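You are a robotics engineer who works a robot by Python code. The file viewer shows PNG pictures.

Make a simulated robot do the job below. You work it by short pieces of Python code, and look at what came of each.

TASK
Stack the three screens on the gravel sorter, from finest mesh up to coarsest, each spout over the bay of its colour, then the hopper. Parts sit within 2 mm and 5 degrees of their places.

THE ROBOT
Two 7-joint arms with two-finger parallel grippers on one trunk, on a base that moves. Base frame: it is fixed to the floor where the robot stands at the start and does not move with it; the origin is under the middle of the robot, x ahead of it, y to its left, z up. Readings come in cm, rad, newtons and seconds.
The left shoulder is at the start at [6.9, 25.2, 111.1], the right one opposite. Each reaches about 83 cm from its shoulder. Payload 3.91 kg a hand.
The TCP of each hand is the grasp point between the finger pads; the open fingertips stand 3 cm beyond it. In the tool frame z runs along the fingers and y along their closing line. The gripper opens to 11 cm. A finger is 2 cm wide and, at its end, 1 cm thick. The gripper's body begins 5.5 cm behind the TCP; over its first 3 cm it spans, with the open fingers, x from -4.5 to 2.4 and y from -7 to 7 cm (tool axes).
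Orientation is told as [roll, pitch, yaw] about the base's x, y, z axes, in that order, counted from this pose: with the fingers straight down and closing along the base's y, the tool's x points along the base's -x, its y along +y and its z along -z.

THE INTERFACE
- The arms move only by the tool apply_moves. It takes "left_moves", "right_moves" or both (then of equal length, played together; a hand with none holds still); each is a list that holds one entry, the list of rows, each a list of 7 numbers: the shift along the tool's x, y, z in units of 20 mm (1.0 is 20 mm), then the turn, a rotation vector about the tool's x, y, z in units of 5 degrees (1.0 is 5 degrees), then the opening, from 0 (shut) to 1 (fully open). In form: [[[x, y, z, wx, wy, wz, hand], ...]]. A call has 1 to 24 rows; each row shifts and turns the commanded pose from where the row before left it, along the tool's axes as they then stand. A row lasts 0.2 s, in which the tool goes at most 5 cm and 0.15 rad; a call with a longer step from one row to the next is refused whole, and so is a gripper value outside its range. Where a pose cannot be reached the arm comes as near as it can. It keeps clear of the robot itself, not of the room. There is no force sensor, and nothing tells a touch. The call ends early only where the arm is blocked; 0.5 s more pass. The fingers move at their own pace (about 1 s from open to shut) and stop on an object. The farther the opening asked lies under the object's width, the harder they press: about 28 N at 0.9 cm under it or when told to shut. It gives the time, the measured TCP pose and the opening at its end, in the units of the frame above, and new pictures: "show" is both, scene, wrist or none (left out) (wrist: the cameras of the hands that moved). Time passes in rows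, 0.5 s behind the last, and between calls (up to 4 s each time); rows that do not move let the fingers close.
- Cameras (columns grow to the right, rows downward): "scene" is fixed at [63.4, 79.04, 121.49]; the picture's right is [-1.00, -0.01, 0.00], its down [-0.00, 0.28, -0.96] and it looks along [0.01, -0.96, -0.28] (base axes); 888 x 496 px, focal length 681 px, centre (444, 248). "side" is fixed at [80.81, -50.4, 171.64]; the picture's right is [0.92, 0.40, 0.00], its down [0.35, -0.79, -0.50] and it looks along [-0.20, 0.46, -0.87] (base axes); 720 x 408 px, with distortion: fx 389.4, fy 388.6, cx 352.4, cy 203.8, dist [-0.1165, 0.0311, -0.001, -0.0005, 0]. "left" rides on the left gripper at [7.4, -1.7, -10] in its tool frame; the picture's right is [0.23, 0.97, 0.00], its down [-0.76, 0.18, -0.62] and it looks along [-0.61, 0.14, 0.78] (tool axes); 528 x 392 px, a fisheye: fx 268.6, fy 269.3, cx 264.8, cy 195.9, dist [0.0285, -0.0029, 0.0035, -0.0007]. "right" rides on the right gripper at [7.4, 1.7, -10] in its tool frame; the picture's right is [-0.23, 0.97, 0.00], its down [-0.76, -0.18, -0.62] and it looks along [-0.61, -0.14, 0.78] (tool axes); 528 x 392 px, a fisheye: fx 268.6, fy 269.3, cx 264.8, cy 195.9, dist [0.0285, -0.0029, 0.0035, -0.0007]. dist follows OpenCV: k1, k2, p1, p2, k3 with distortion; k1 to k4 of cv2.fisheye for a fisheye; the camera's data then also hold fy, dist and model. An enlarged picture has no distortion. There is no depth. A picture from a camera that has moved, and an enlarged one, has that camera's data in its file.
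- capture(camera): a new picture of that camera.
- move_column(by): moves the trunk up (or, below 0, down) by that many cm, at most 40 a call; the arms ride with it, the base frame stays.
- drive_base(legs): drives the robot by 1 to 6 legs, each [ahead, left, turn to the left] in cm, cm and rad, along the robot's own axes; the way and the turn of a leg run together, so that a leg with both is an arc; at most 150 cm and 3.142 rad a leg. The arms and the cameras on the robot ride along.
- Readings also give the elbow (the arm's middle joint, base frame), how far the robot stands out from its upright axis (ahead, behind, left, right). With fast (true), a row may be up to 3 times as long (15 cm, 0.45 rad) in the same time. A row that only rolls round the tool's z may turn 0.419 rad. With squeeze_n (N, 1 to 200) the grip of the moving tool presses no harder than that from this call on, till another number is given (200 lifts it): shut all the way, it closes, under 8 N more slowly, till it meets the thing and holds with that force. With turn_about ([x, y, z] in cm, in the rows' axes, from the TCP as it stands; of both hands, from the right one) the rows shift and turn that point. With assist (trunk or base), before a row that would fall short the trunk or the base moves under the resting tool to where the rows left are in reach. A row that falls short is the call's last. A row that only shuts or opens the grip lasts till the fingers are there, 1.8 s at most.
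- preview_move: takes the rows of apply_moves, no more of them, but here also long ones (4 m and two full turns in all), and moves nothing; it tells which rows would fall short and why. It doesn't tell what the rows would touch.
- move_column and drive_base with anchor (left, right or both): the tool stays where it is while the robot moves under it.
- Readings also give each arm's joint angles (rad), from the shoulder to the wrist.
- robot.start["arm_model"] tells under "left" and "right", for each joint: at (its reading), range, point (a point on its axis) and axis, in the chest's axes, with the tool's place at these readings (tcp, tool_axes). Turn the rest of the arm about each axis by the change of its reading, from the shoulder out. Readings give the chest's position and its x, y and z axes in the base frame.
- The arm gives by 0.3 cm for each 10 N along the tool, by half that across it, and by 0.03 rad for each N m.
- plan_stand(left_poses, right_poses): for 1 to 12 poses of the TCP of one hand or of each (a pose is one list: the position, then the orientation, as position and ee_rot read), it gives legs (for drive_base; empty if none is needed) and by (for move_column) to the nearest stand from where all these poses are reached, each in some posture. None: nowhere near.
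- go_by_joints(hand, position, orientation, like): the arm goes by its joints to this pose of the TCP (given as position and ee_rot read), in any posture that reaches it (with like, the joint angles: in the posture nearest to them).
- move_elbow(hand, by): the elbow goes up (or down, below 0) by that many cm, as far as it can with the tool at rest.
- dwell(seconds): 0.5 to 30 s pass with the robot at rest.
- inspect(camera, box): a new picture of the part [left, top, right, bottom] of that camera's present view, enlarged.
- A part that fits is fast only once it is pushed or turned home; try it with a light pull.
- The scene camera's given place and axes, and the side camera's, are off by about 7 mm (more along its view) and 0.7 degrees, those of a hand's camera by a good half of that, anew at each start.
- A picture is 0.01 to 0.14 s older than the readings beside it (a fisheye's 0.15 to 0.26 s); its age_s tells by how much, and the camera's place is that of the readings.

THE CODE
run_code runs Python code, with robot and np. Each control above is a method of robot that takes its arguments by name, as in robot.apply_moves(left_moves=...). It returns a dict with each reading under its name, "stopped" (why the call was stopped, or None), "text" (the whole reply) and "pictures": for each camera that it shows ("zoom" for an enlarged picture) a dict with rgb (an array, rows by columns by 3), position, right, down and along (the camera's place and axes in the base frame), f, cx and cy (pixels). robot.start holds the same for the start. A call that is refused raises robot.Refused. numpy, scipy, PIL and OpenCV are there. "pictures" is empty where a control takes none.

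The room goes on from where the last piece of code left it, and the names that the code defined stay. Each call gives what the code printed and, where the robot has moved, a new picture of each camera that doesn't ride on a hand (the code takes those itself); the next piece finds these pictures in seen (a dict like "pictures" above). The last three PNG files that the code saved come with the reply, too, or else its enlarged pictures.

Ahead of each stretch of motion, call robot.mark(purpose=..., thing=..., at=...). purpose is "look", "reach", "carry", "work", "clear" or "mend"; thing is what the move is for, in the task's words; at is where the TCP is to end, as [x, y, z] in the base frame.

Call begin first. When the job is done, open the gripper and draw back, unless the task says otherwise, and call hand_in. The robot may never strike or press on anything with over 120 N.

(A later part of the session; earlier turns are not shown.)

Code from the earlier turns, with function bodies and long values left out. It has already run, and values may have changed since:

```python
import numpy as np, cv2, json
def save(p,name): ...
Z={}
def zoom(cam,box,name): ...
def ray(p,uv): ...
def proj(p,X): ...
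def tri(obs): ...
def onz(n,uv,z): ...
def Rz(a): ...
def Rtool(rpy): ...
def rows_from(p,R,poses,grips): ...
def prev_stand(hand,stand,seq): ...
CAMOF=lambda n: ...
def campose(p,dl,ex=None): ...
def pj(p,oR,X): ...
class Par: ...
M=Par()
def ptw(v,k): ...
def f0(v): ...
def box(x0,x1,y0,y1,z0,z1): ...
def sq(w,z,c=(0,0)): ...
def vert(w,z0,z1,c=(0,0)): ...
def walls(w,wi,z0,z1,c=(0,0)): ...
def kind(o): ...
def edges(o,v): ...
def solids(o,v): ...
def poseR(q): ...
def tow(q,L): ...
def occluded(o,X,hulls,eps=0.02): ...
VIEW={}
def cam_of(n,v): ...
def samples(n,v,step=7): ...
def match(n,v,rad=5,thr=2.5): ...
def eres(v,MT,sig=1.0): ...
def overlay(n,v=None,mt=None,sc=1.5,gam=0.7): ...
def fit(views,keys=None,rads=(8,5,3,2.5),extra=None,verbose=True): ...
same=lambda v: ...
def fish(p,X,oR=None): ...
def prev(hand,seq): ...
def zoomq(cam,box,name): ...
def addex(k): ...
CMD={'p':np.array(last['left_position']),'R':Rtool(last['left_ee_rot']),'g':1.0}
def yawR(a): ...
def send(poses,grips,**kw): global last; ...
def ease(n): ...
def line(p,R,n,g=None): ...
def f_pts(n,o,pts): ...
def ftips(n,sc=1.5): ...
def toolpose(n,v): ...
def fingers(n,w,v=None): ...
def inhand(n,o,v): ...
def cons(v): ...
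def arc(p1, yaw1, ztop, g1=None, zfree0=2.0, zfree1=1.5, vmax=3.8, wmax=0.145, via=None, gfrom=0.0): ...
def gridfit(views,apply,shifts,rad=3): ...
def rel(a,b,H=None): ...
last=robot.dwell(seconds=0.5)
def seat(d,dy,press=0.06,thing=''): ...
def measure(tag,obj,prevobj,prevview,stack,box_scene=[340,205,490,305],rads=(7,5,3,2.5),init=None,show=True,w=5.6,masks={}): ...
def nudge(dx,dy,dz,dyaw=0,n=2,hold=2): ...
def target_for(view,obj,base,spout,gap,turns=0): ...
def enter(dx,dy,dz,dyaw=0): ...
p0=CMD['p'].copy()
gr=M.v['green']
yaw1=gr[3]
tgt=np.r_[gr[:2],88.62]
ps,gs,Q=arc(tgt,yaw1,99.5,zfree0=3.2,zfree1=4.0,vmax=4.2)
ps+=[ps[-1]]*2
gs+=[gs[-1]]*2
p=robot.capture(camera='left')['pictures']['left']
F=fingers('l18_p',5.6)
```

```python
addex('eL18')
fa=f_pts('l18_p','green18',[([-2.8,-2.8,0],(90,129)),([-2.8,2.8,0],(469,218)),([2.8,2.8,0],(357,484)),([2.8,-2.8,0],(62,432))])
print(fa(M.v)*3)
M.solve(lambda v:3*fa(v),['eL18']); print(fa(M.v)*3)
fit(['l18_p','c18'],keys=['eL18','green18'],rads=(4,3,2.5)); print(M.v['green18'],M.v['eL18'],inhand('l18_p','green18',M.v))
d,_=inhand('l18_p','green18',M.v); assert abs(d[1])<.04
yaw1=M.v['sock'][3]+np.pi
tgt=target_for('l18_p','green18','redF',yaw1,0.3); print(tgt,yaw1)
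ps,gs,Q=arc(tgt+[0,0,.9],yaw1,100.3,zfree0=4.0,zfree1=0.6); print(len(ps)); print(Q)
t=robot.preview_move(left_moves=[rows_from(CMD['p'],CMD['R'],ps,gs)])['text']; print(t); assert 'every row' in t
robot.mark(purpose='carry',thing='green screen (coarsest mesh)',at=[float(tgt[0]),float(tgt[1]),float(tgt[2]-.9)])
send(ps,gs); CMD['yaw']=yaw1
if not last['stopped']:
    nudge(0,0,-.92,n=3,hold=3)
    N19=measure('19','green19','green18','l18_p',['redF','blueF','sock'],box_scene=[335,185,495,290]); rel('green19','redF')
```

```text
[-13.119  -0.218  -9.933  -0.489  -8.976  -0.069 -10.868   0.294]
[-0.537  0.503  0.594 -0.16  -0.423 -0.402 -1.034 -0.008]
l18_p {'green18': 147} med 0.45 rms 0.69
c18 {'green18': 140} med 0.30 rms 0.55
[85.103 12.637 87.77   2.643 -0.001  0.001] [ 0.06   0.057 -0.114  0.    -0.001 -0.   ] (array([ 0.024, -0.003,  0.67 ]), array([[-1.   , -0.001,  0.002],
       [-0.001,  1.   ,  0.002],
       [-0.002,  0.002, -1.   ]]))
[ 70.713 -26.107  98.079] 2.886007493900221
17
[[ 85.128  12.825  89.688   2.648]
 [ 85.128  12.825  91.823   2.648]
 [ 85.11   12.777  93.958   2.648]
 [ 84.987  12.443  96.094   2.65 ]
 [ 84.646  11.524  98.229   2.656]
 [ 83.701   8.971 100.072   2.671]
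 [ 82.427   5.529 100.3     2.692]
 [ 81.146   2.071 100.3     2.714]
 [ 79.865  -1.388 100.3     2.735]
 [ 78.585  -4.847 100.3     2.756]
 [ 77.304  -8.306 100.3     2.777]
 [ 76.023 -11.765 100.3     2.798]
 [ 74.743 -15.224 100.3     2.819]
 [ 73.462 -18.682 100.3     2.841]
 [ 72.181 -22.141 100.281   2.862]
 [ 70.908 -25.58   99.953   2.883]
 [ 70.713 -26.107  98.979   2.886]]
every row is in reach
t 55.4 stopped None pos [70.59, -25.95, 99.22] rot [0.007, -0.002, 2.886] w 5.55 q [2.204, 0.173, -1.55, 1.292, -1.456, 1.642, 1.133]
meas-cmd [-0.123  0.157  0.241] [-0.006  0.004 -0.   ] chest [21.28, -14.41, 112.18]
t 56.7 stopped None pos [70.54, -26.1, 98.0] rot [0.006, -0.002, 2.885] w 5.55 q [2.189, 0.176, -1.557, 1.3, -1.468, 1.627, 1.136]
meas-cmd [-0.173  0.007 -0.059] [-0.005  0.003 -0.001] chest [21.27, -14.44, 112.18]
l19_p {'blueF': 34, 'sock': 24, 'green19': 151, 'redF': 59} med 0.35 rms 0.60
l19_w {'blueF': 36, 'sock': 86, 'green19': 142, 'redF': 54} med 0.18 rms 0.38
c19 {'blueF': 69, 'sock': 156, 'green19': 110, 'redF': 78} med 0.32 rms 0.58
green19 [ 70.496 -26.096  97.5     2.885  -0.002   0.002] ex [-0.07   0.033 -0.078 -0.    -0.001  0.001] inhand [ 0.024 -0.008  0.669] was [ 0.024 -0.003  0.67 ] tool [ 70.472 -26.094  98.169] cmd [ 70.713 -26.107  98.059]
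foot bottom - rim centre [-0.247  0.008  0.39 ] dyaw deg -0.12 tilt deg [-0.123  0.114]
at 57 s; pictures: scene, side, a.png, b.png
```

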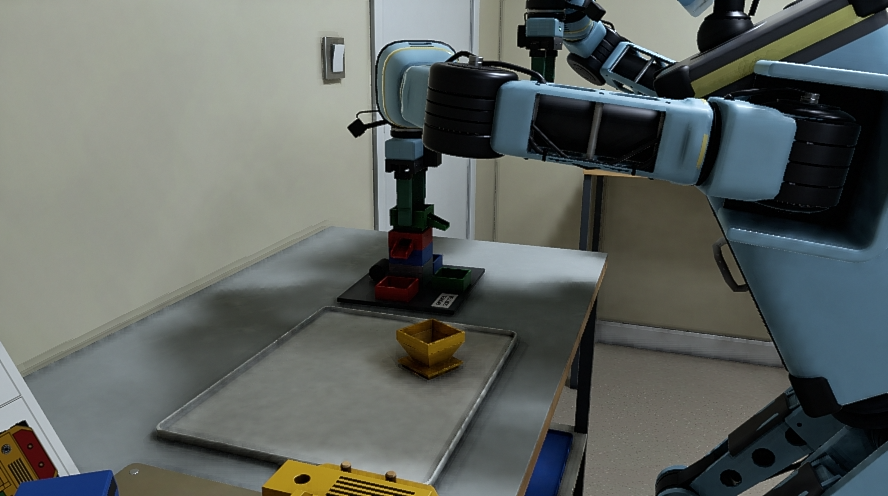

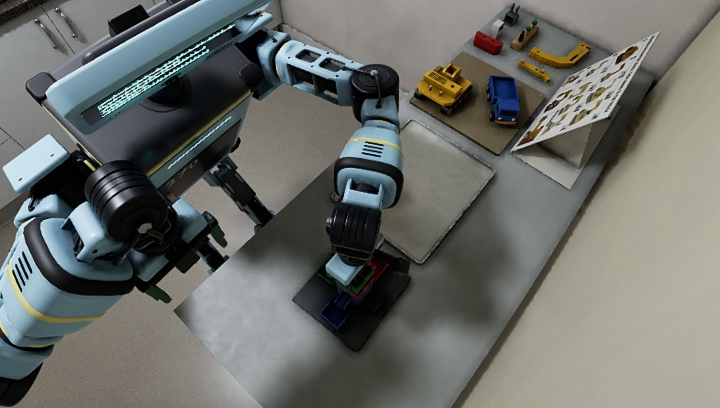

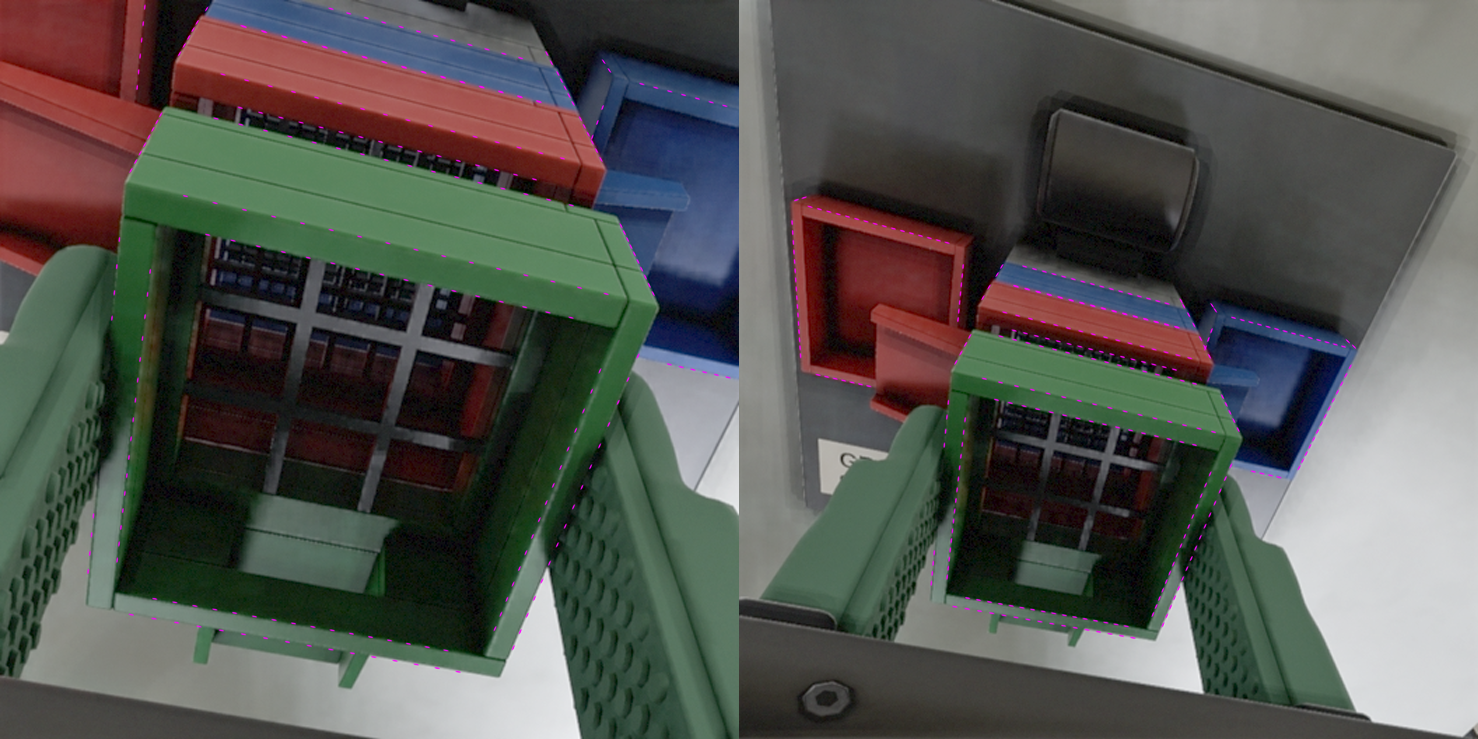

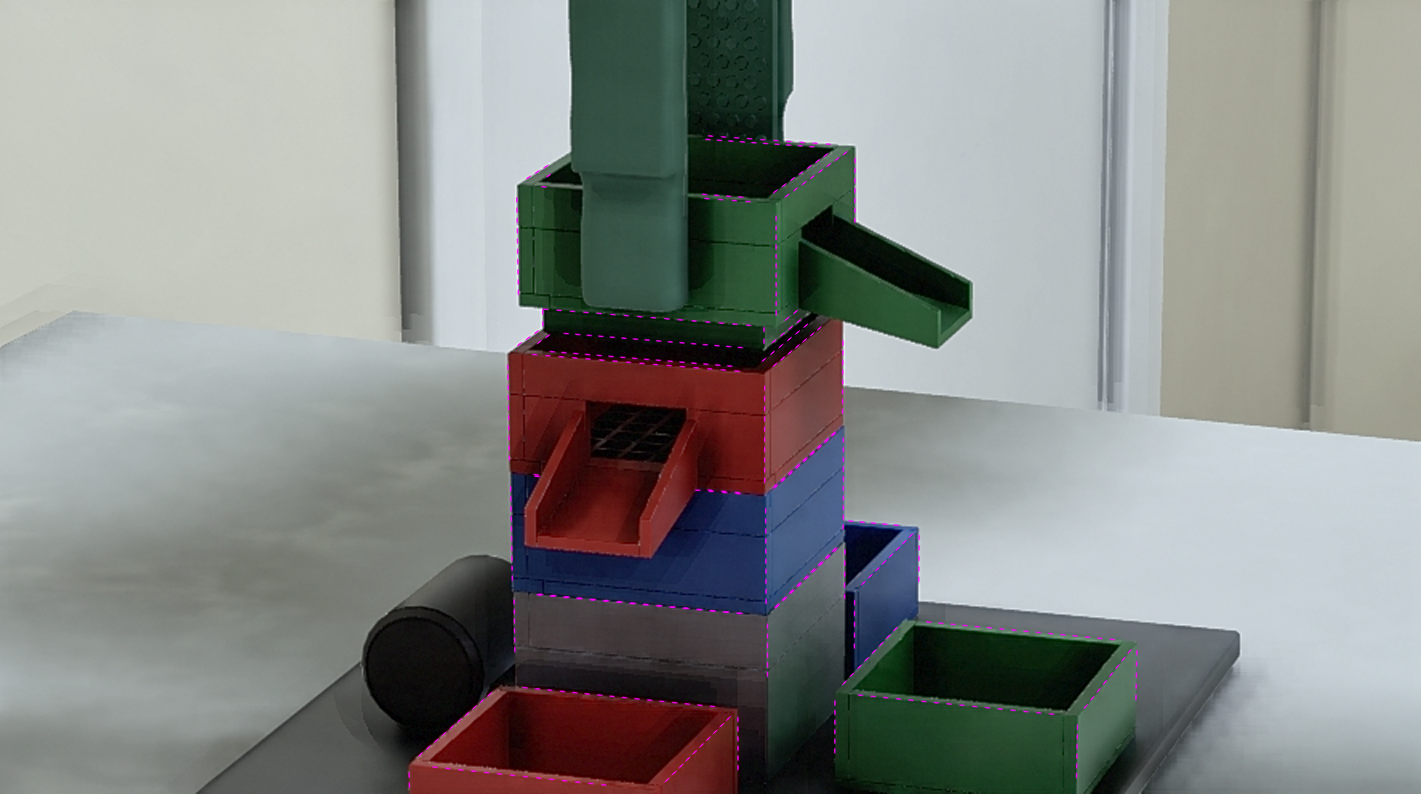

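```python
nudge(.235,-.005,-.22,n=2,hold=3)
N20=measure('20','green20','green19','l19_p',['redF','blueF','sock'],box_scene=[335,185,495,290],show=False); d,dy=rel('green20','redF'); save(overlay('c20'),'a.png')
```

```text
t 57.8 stopped None pos [70.81, -26.07, 97.88] rot [0.006, -0.001, 2.885] w 5.55 q [2.183, 0.176, -1.56, 1.292, -1.473, 1.623, 1.127]
meas-cmd [-0.138  0.042  0.041] [-0.006  0.002 -0.001] chest [21.27, -14.44, 112.18]
l20_p {'blueF': 41, 'sock': 24, 'green20': 147, 'redF': 43} med 0.37 rms 0.56
l20_w {'blueF': 36, 'sock': 89, 'green20': 136, 'redF': 38} med 0.23 rms 0.34
c20 {'blueF': 69, 'sock': 155, 'green20': 102, 'redF': 64} med 0.27 rms 0.55
green20 [ 70.737 -26.085  97.228   2.885  -0.002   0.001] ex [ 0.006  0.093 -0.079  0.001  0.     0.   ] inhand [ 0.025 -0.006  0.668] was [ 0.024 -0.008  0.669] tool [ 70.711 -26.081  97.896] cmd [ 70.948 -26.112  97.839]
foot bottom - rim centre [-0.004  0.017  0.118] dyaw deg -0.09 tilt deg [-0.141  0.077]
at 58 s; pictures: scene, side, a.png
```

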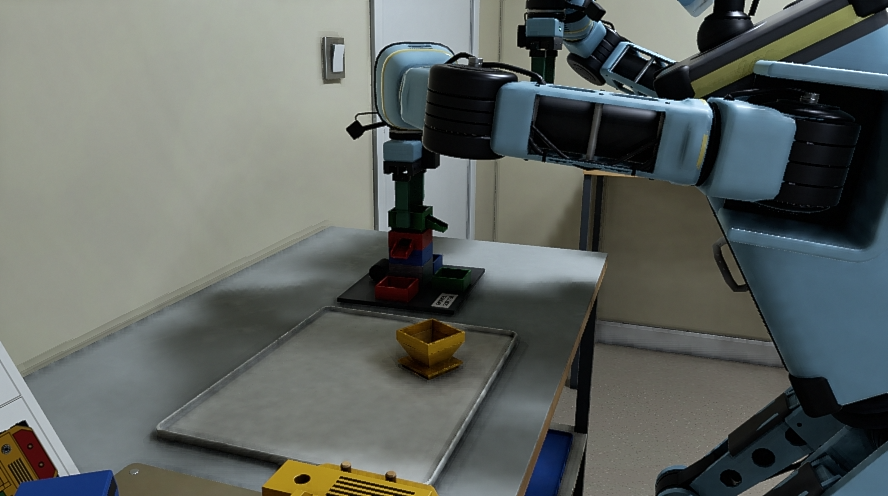

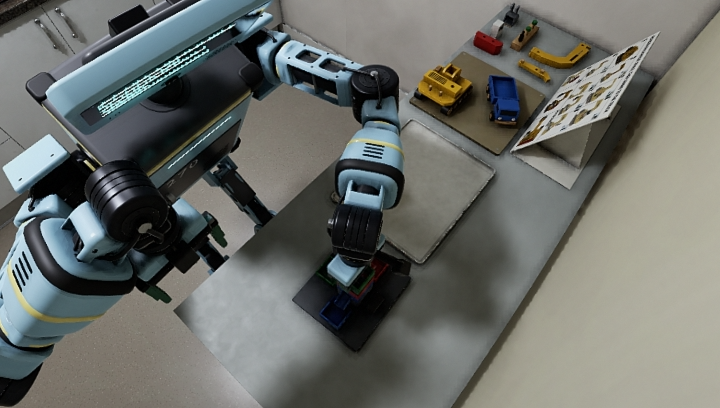

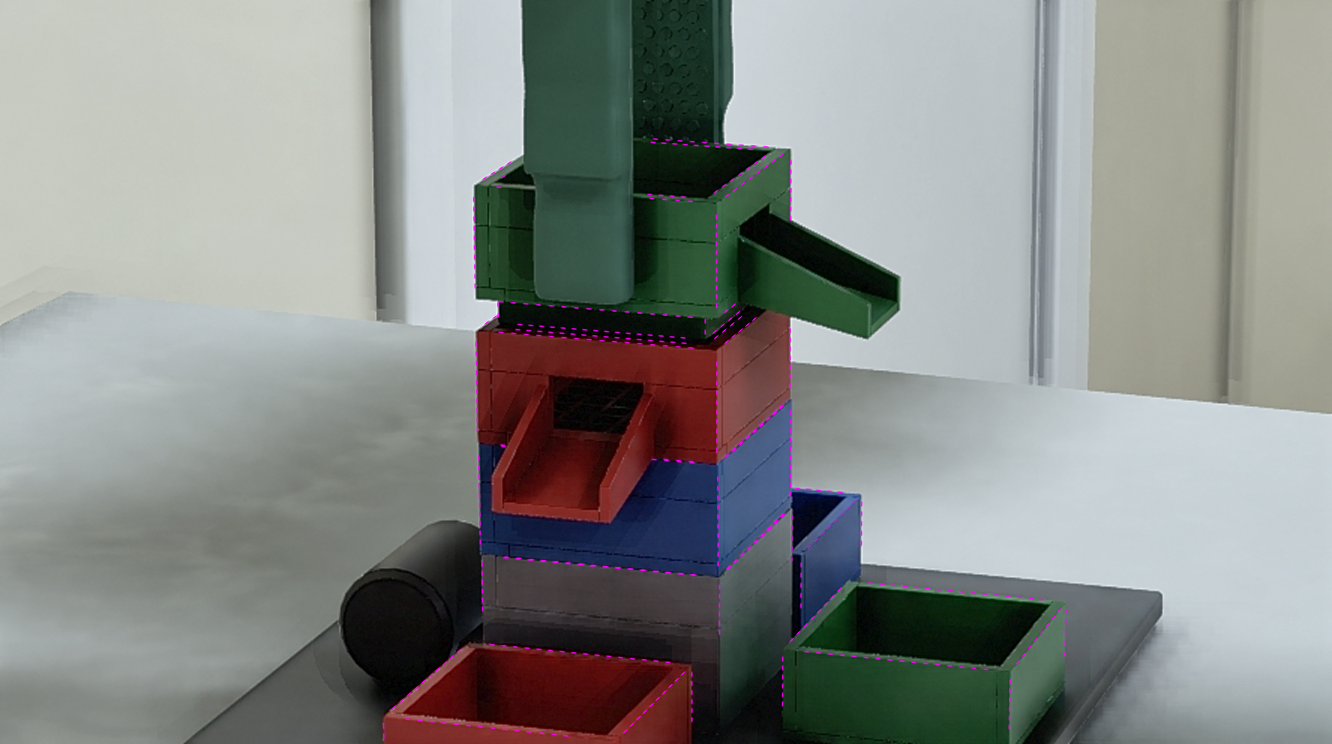

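```python
nudge(-.005,-.015,-.45,n=3,hold=1)
N21=measure('21','green21','green20','l20_p',['redF','blueF','sock'],box_scene=[335,185,495,290],show=False); d,dy=rel('green21','redF'); save(Z['c21'],'a.png')
```

```text
t 58.9 stopped None pos [70.88, -26.14, 97.36] rot [0.006, -0.002, 2.885] w 5.55 q [2.176, 0.175, -1.564, 1.292, -1.478, 1.618, 1.127]
meas-cmd [-0.063 -0.013 -0.029] [-0.005  0.003 -0.001] chest [21.27, -14.44, 112.18]
l21_p {'sock': 24, 'green21': 149, 'blueF': 41, 'redF': 45} med 0.32 rms 0.56
l21_w {'sock': 89, 'green21': 140, 'blueF': 37, 'redF': 38} med 0.19 rms 0.33
c21 {'sock': 155, 'green21': 90, 'blueF': 69, 'redF': 60} med 0.30 rms 0.49
green21 [ 70.753 -26.154  96.772   2.885  -0.003   0.002] ex [-0.13   0.107 -0.092 -0.002 -0.001  0.   ] inhand [ 0.026 -0.007  0.667] was [ 0.025 -0.006  0.668] tool [ 70.727 -26.15   97.439] cmd [ 70.943 -26.127  97.389]
foot bottom - rim centre [ 0.01  -0.052 -0.338] dyaw deg -0.12 tilt deg [-0.148  0.107]
at 59 s; pictures: scene, side, a.png
```

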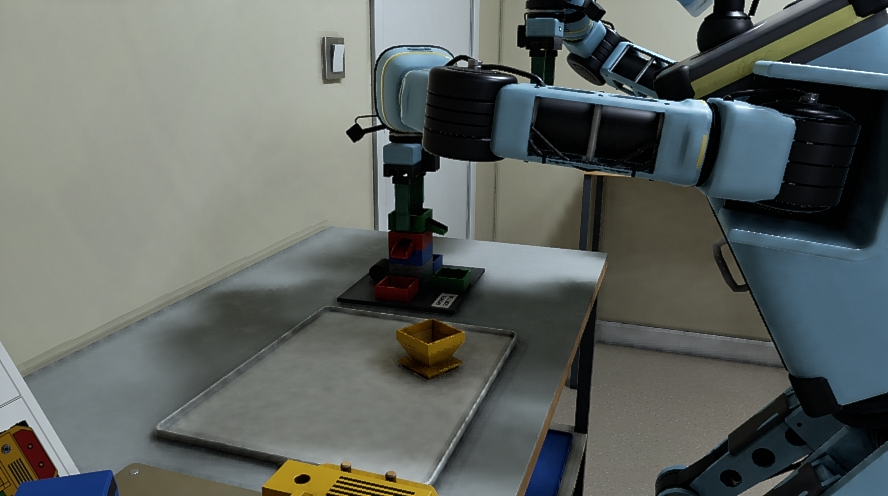

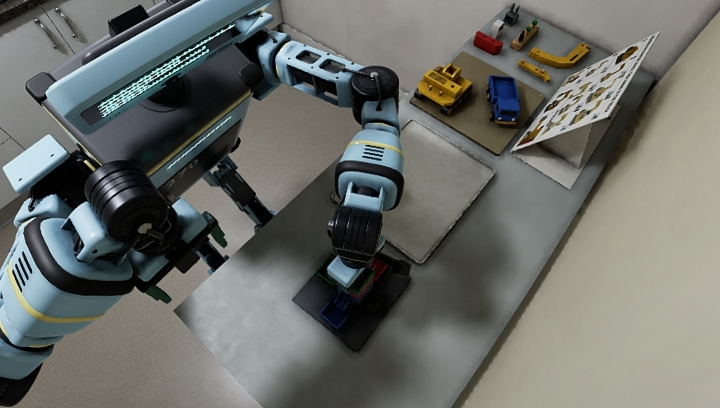

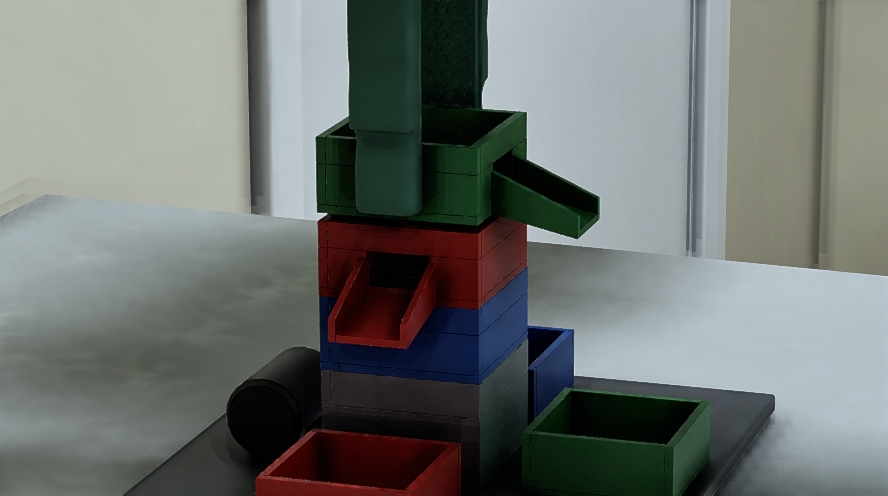

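```python
p0=CMD['p'].copy()
robot.mark(purpose='carry',thing='green screen (coarsest mesh)',at=[float(p0[0]-.05),float(p0[1]+.03),float(p0[2]-.38)])
send([(p0+[-.05,.03,z],CMD['R']) for z in(-.08,-.24,-.38)],[CMD['g']]*3)
robot.mark(purpose='clear',thing='green screen (coarsest mesh)',at=[float(x) for x in CMD['p']])
send([(CMD['p'].copy(),CMD['R'])],[0.72])
addex('eL22'); zoomq('left',[140,10,400,240],'l22'); zoomq('scene',[335,185,495,290],'c22')
M.add('greenF',[70.72,-26.13,96.53,2.885,0,0],[1,1,1,.1,.003,.003])
VIEW['l22']=dict(objs=['greenF','redF','blueF','sock'],ex='eL22'); F=fingers('l22',7.9); VIEW['l22']['extra']=F; VIEW['c22']=dict(objs=['greenF','redF','blueF','sock'],extra=F)
fit(['l22','c22'],keys=['eL22','greenF'],rads=(8,6,4,3,2.5)); rel('greenF','redF'); print(M.v['greenF'])
save(overlay('c22'),'a.png')
hp=M.v['hop']; yaw1=hp[3]+np.pi; tgt=np.r_[hp[:2]+[.1,-.02],90.15]
ps,gs,Q=arc(tgt,yaw1,102.0,zfree0=3.2,zfree1=4.0,vmax=4.0); ps+=[ps[-1]]*2; gs+=[gs[-1]]*2; print(len(ps)); print(Q)
print(robot.preview_move(left_moves=[rows_from(CMD['p'],CMD['R'],ps[:24],gs[:24])])['text'])
```

```text
t 59.6 stopped None pos [70.83, -26.05, 97.31] rot [0.006, -0.002, 2.888] w 5.56 q [2.173, 0.175, -1.566, 1.293, -1.48, 1.614, 1.127]
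meas-cmd [-0.063  0.047  0.301] [-0.005  0.003  0.002] chest [21.27, -14.44, 112.18]
t 60.2 stopped None pos [70.84, -26.12, 97.21] rot [0.005, 0.001, 2.887] w 7.93 q [2.173, 0.175, -1.567, 1.293, -1.482, 1.613, 1.129]
meas-cmd [-0.053 -0.023  0.201] [-0.005  0.     0.001] chest [21.27, -14.44, 112.18]
l22 {'sock': 85, 'greenF': 152, 'blueF': 37, 'redF': 39} med 0.24 rms 0.41
c22 {'sock': 155, 'greenF': 81, 'blueF': 69, 'redF': 44} med 0.29 rms 0.48
foot bottom - rim centre [ 0.011 -0.032 -0.578] dyaw deg -0.06 tilt deg [-0.022  0.001]
[ 70.748 -26.141  96.531   2.886  -0.      0.   ]
17
[[ 70.893 -26.097  98.091   2.886]
 [ 70.893 -26.094 100.255   2.886]
 [ 70.493 -23.354 101.816   2.836]
 [ 69.927 -19.469 102.      2.765]
 [ 69.359 -15.576 102.      2.694]
 [ 68.792 -11.683 102.      2.623]
 [ 68.224  -7.79  102.      2.552]
 [ 67.657  -3.897 102.      2.481]
 [ 67.092  -0.021 101.789   2.41 ]
 [ 66.686   2.762  99.887   2.359]
 [ 66.545   3.728  97.723   2.341]
 [ 66.493   4.083  95.559   2.335]
 [ 66.486   4.137  93.396   2.334]
 [ 66.486   4.137  91.232   2.334]
 [ 66.486   4.137  90.15    2.334]]
every row is in reach
at 60 s; pictures: scene, side, a.png
```

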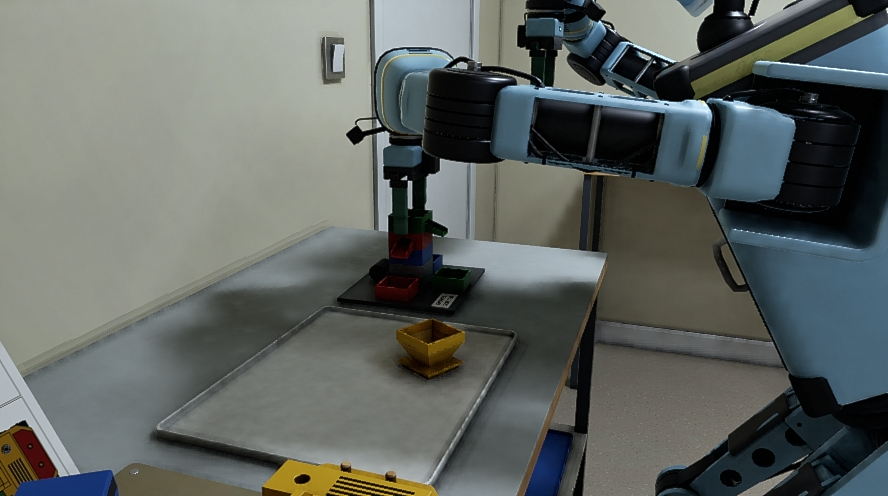

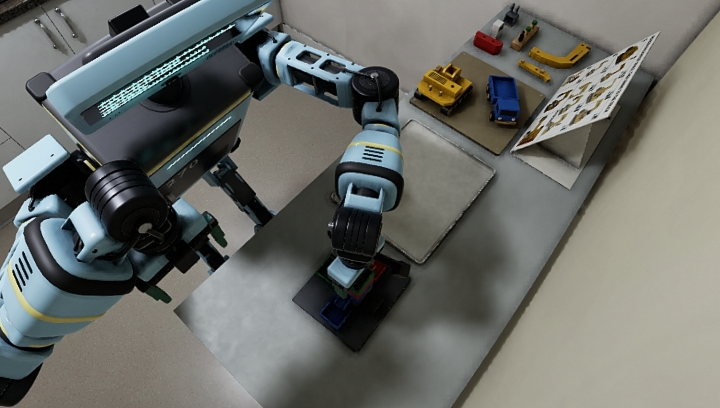

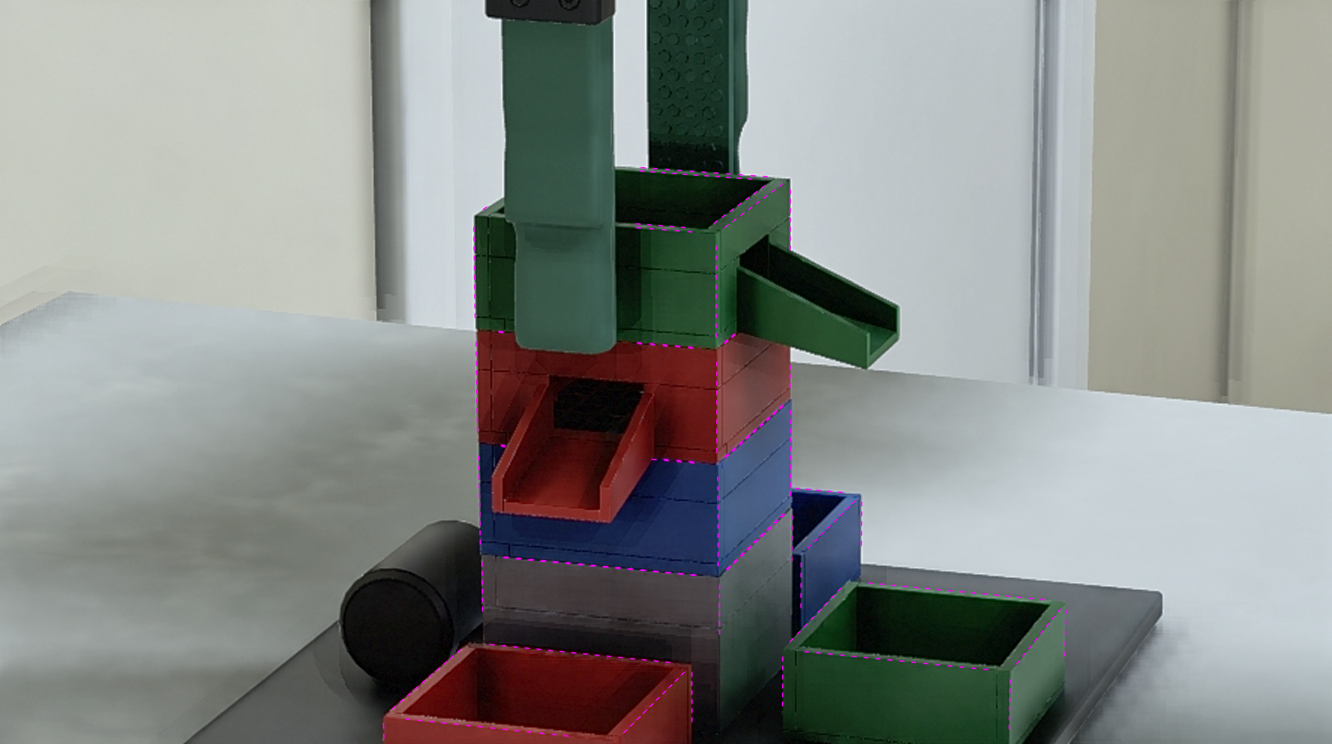

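```python
ps,gs,Q=arc(tgt,yaw1,102.5,zfree0=4.2,zfree1=4.0,vmax=4.0); ps+=[ps[-1]]*2; gs+=[gs[-1]]*2
robot.mark(purpose='reach',thing='hopper',at=[float(x) for x in tgt])
send(ps,gs); CMD['yaw']=yaw1
p=robot.capture(camera='left')['pictures']['left']; save(p,'a.png')
```

```text
t 63.9 stopped None pos [66.61, 4.38, 90.11] rot [0.002, 0.003, 2.333] w 7.93 q [2.023, 1.112, -1.566, 2.089, -1.614, 1.539, 0.435]
meas-cmd [ 0.124  0.243 -0.04 ] [-0.004 -0.001 -0.001] chest [21.38, -14.39, 111.94]
at 64 s; pictures: scene, side, a.png
```

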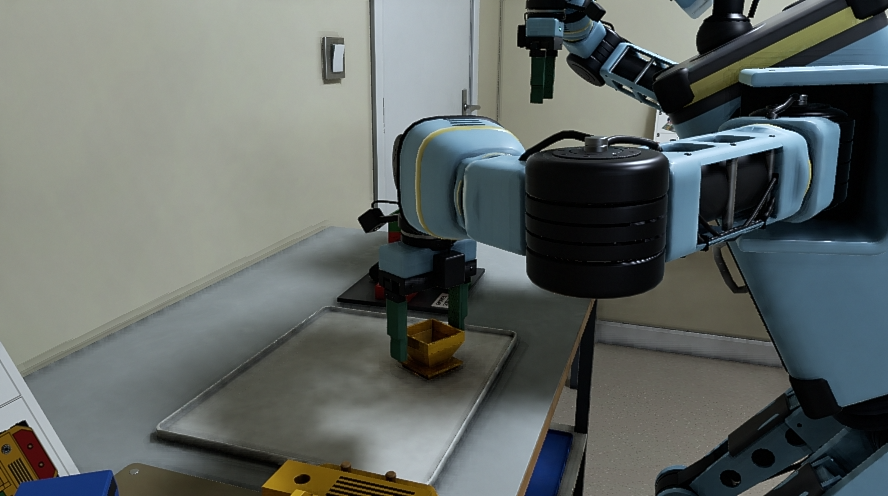

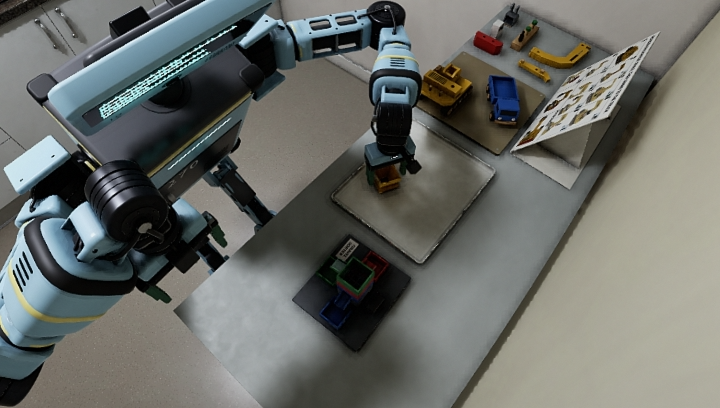

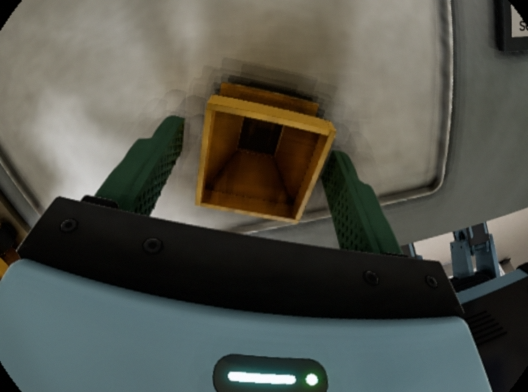

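```python
q=CMD['p']+[-.16,-.14,0]
send([(q,CMD['R']),(q,CMD['R'])],[0.63,0.4],squeeze_n=20)
addex('eL23'); zoomq('left',[180,70,345,235],'l23_p'); zoomq('scene',[365,300,500,390],'c23')
VIEW['l23_p']=dict(objs=['hop23'],ex='eL23'); pt,Rt=toolpose('l23_p',M.v)
h0=np.r_[M.v['hop'],0,0]; h0[:3]-=Rt[:,1]*((h0[:3]-pt)@Rt[:,1])
M.add('hop23',h0,[1,1,1,.1,.02,.02])
F=fingers('l23_p',5.8); VIEW['l23_p']['extra']=F; VIEW['c23']=dict(objs=['hop23'],extra=F)
fit(['l23_p','c23'],keys=['eL23','hop23'],rads=(8,6,4,3)); print(M.v['hop23'],M.v['eL23'],inhand('l23_p','hop23',M.v))
zoomq('side',[310,240,395,330],'s23'); VIEW['s23']=dict(objs=['greenF','redF','blueF','sock'])
fit(['s23','l22','c22'],keys=['greenF','eL22'],rads=(4,3,2.5)); rel('greenF','redF'); print(M.v['greenF'])
save(np.hstack([overlay('l23_p',sc=1.),cv2.resize(overlay('c23',sc=1),(945,528))]),'a.png'); save(overlay('s23',sc=1.6),'b.png')
```

```text
t 65.4 stopped None pos [66.37, 4.08, 90.02] rot [0.001, 0.006, 2.336] w 5.71 q [2.023, 1.11, -1.564, 2.098, -1.614, 1.541, 0.445]
meas-cmd [ 0.044  0.083 -0.13 ] [-0.005 -0.003  0.002] chest [21.39, -14.39, 111.94]
l23_p {'hop23': 158} med 0.40 rms 0.73
c23 {'hop23': 213} med 0.31 rms 0.54
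[66.346  4.106 89.318 -0.809 -0.     0.002] [ 0.002  0.008 -0.087  0.    -0.    -0.   ] (array([ 0.049, -0.012,  0.761]), array([[ 1.   ,  0.002,  0.006],
       [ 0.002, -1.   , -0.001],
       [ 0.006,  0.001, -1.   ]]))
s23 {'sock': 127, 'greenF': 162, 'blueF': 60, 'redF': 69} med 0.25 rms 0.44
l22 {'sock': 85, 'greenF': 152, 'blueF': 37, 'redF': 39} med 0.26 rms 0.41
c22 {'sock': 155, 'greenF': 81, 'blueF': 69, 'redF': 44} med 0.30 rms 0.48
foot bottom - rim centre [ 0.019 -0.032 -0.577] dyaw deg -0.02 tilt deg [-0.047 -0.045]
[ 70.753 -26.139  96.532   2.887  -0.001  -0.001]
at 65 s; pictures: scene, side, a.png, b.png
```

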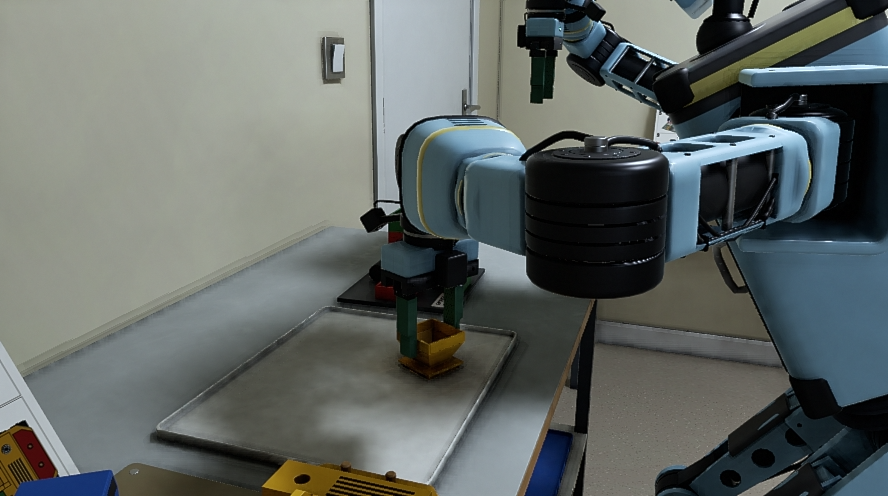

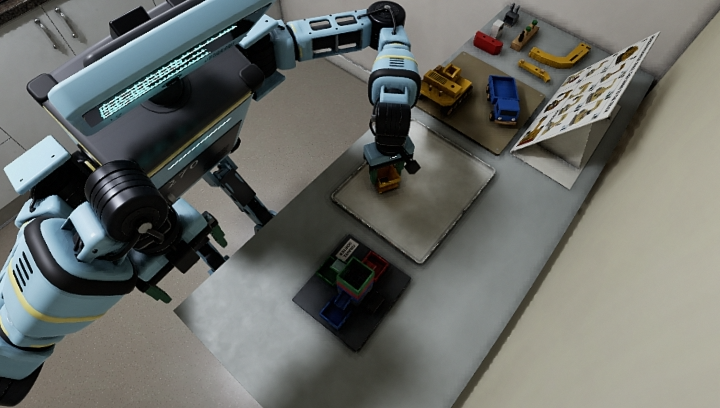

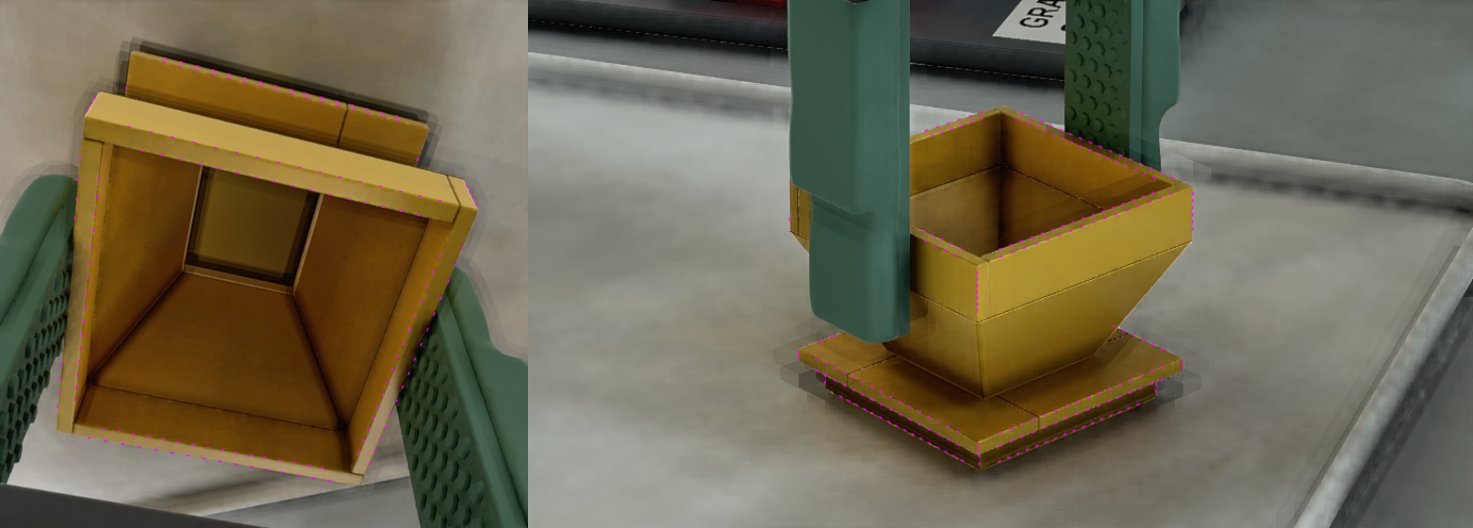

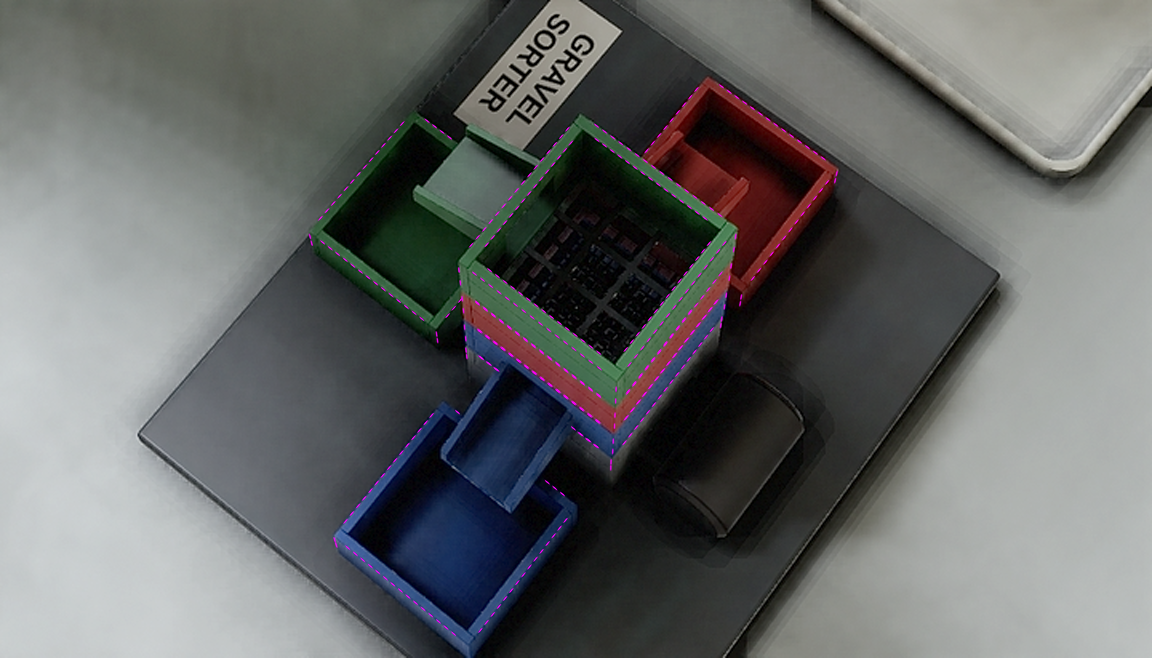

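```python
yaw1=M.v['greenF'][3]
tgt=target_for('l23_p','hop23','greenF',yaw1,0.3)+[.12,0,0]; print(tgt,yaw1)
ps,gs,Q=arc(tgt+[0,0,.9],yaw1,104.5,zfree0=3.0,zfree1=0.6); print(len(ps)); print(Q)
t=robot.preview_move(left_moves=[rows_from(CMD['p'],CMD['R'],ps,gs)])['text']; print(t); assert 'every row' in t
robot.mark(purpose='carry',thing='hopper',at=[float(tgt[0]),float(tgt[1]),float(tgt[2]-.9)])
send(ps,gs); CMD['yaw']=yaw1
STK=['greenF','redF','blueF','sock']; BX=[325,165,505,290]
if not last['stopped']:
    nudge(0,0,-.92,n=3,hold=3)
    N24=measure('24','hop24','hop23','l23_p',STK,box_scene=BX,w=5.8); rel('hop24','greenF')
```

```text
[ 70.823 -26.138 102.275] 2.8866404543932163
15
[[ 66.326   3.997  91.227   2.334]
 [ 66.326   3.995  93.382   2.334]
 [ 66.337   3.922  95.537   2.335]
 [ 66.371   3.694  97.691   2.339]
 [ 66.44    3.227  99.846   2.348]
 [ 66.576   2.322 102.      2.365]
 [ 66.905   0.118 104.08    2.405]
 [ 67.445  -3.505 104.5     2.472]
 [ 67.995  -7.186 104.5     2.539]
 [ 68.544 -10.867 104.5     2.607]
 [ 69.094 -14.548 104.5     2.674]
 [ 69.643 -18.229 104.5     2.742]
 [ 70.192 -21.909 104.482   2.809]
 [ 70.739 -25.569 104.154   2.876]
 [ 70.823 -26.138 103.175   2.887]]
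every row is in reach
t 68.9 stopped None pos [70.63, -26.23, 103.09] rot [0.004, 0.003, 2.887] w 5.71 q [2.286, 0.155, -1.527, 1.246, -1.401, 1.7, 1.115]
meas-cmd [-0.193 -0.092 -0.085] [-0.005 -0.002  0.   ] chest [21.37, -14.46, 111.56]
t 70.1 stopped None pos [70.77, -26.22, 102.27] rot [0.004, 0.003, 2.885] w 5.71 q [2.272, 0.157, -1.534, 1.251, -1.41, 1.688, 1.115]
meas-cmd [-0.053 -0.082  0.015] [-0.005 -0.002 -0.002] chest [21.36, -14.49, 111.56]
l24_p {'sock': 31, 'redF': 30, 'hop24': 156, 'greenF': 58, 'blueF': 15} med 0.42 rms 0.60
l24_w {'sock': 71, 'redF': 36, 'hop24': 146, 'greenF': 56, 'blueF': 34} med 0.28 rms 0.59
c24 {'sock': 133, 'redF': 50, 'hop24': 129, 'greenF': 92, 'blueF': 59} med 0.29 rms 0.64
hop24 [ 70.647 -26.285 101.54   -0.256  -0.003   0.003] ex [-0.138 -0.102  0.023 -0.001 -0.001  0.001] inhand [ 0.049 -0.007  0.757] was [ 0.049 -0.012  0.761] tool [ 70.596 -26.277 102.296] cmd [ 70.823 -26.138 102.255]
foot bottom - rim centre [-0.121 -0.161  0.326] dyaw deg -0.05 tilt deg [-0.194  0.188]
at 70 s; pictures: scene, side, a.png, b.png
```

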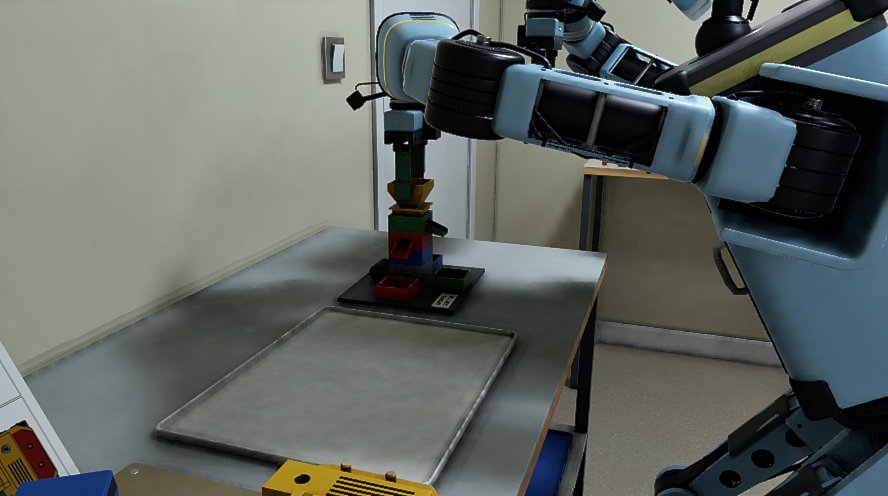

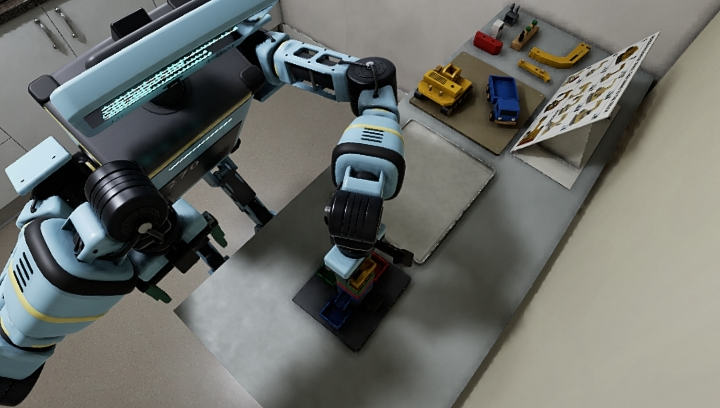

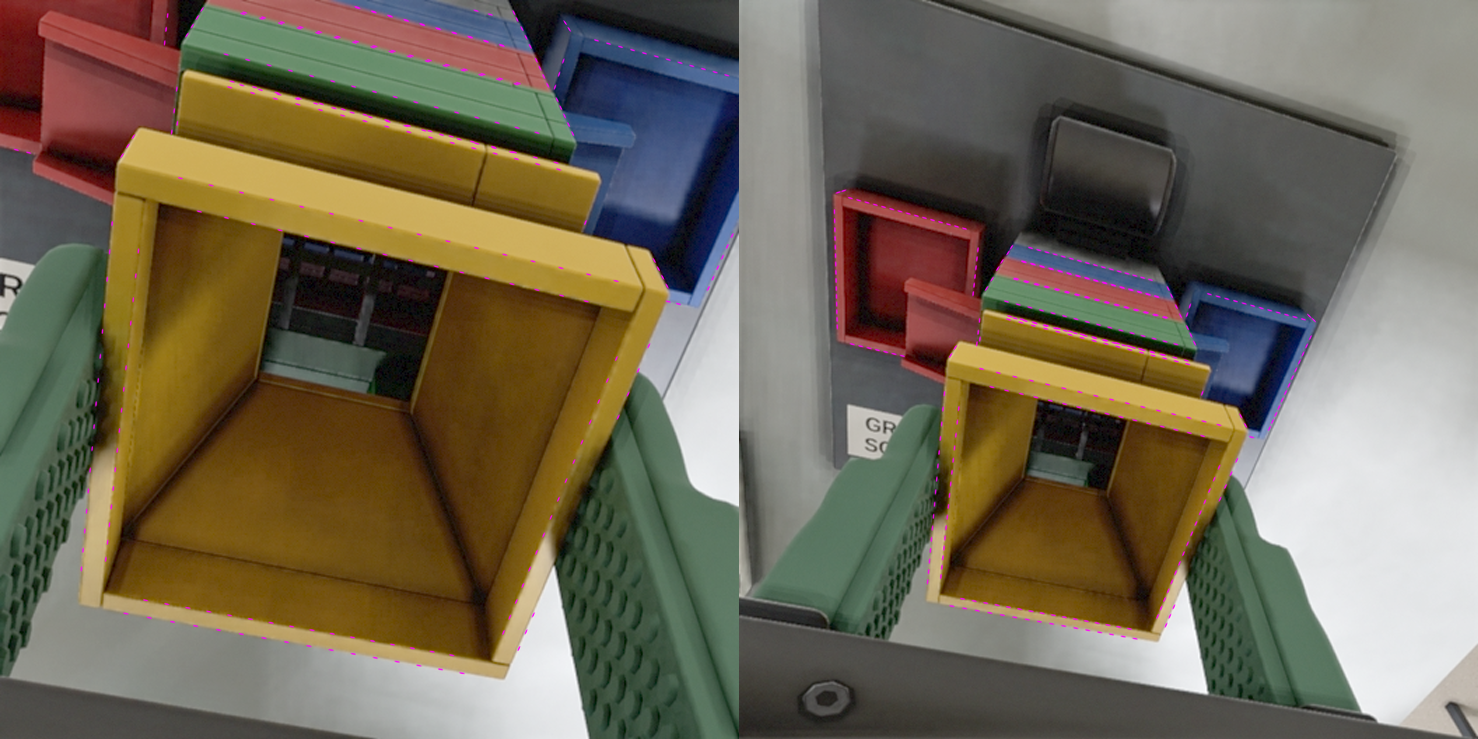

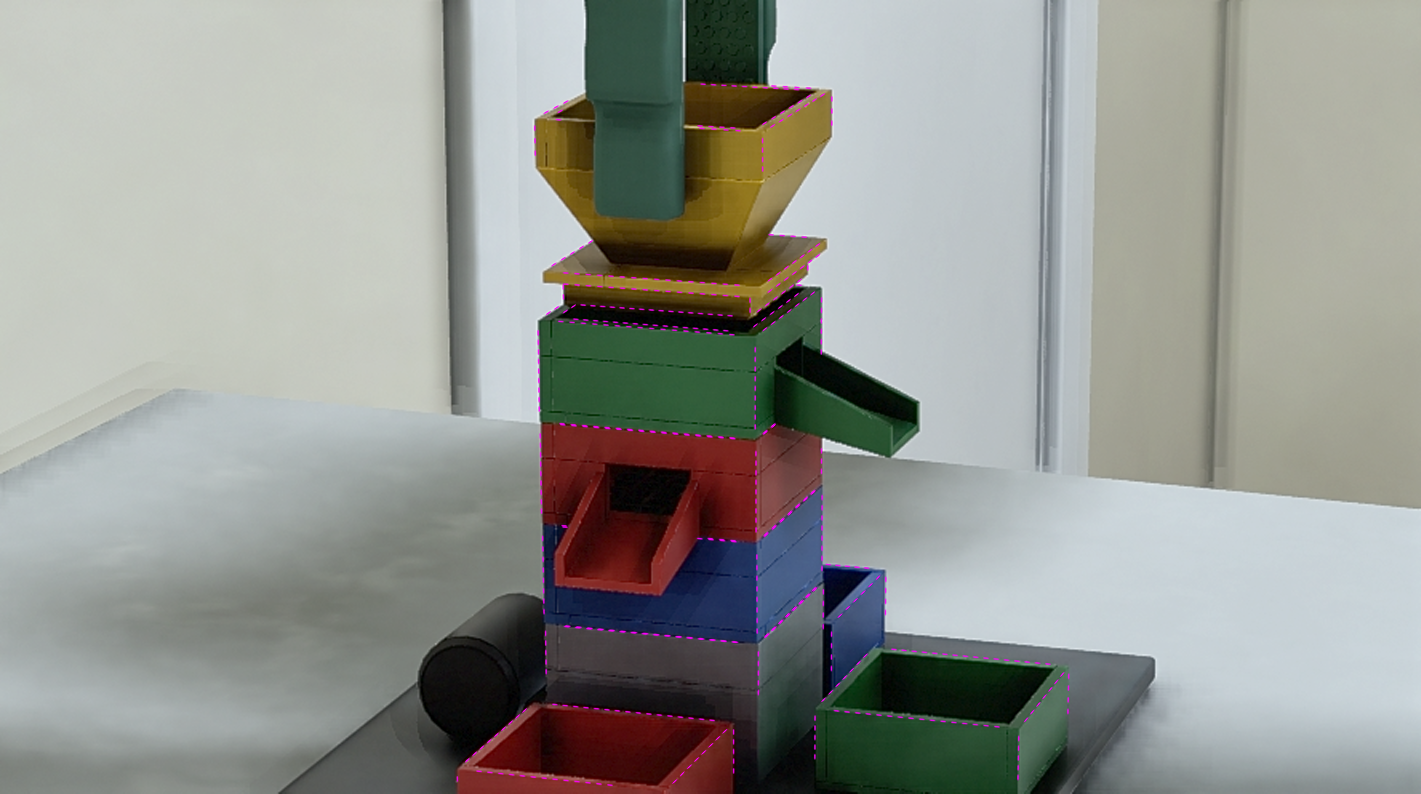

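```python
nudge(.11,.145,-.18,n=2,hold=3)
N25=measure('25','hop25','hop24','l24_p',STK,box_scene=BX,w=5.8,show=False); d,dy=rel('hop25','greenF'); save(overlay('c25'),'a.png')
```

```text
t 71.2 stopped None pos [70.82, -26.02, 102.02] rot [0.004, 0.001, 2.885] w 5.71 q [2.269, 0.162, -1.536, 1.257, -1.414, 1.686, 1.115]
meas-cmd [-0.113 -0.027 -0.055] [-0.004  0.    -0.002] chest [21.36, -14.49, 111.56]
l25_p {'hop25': 157, 'sock': 29, 'redF': 31, 'greenF': 41, 'blueF': 18} med 0.38 rms 0.58
l25_w {'hop25': 149, 'sock': 74, 'redF': 36, 'greenF': 37, 'blueF': 34} med 0.25 rms 0.54
c25 {'hop25': 134, 'sock': 130, 'redF': 50, 'greenF': 83, 'blueF': 59} med 0.29 rms 0.65
hop25 [ 70.732 -26.107 101.367  -0.255  -0.005   0.005] ex [-0.196 -0.055 -0.021  0.001 -0.     0.001] inhand [ 0.049 -0.008  0.758] was [ 0.049 -0.007  0.757] tool [ 70.683 -26.101 102.124] cmd [ 70.933 -25.993 102.075]
foot bottom - rim centre [-0.046  0.01   0.153] dyaw deg -0.02 tilt deg [-0.275  0.302]
at 71 s; pictures: scene, side, a.png
```

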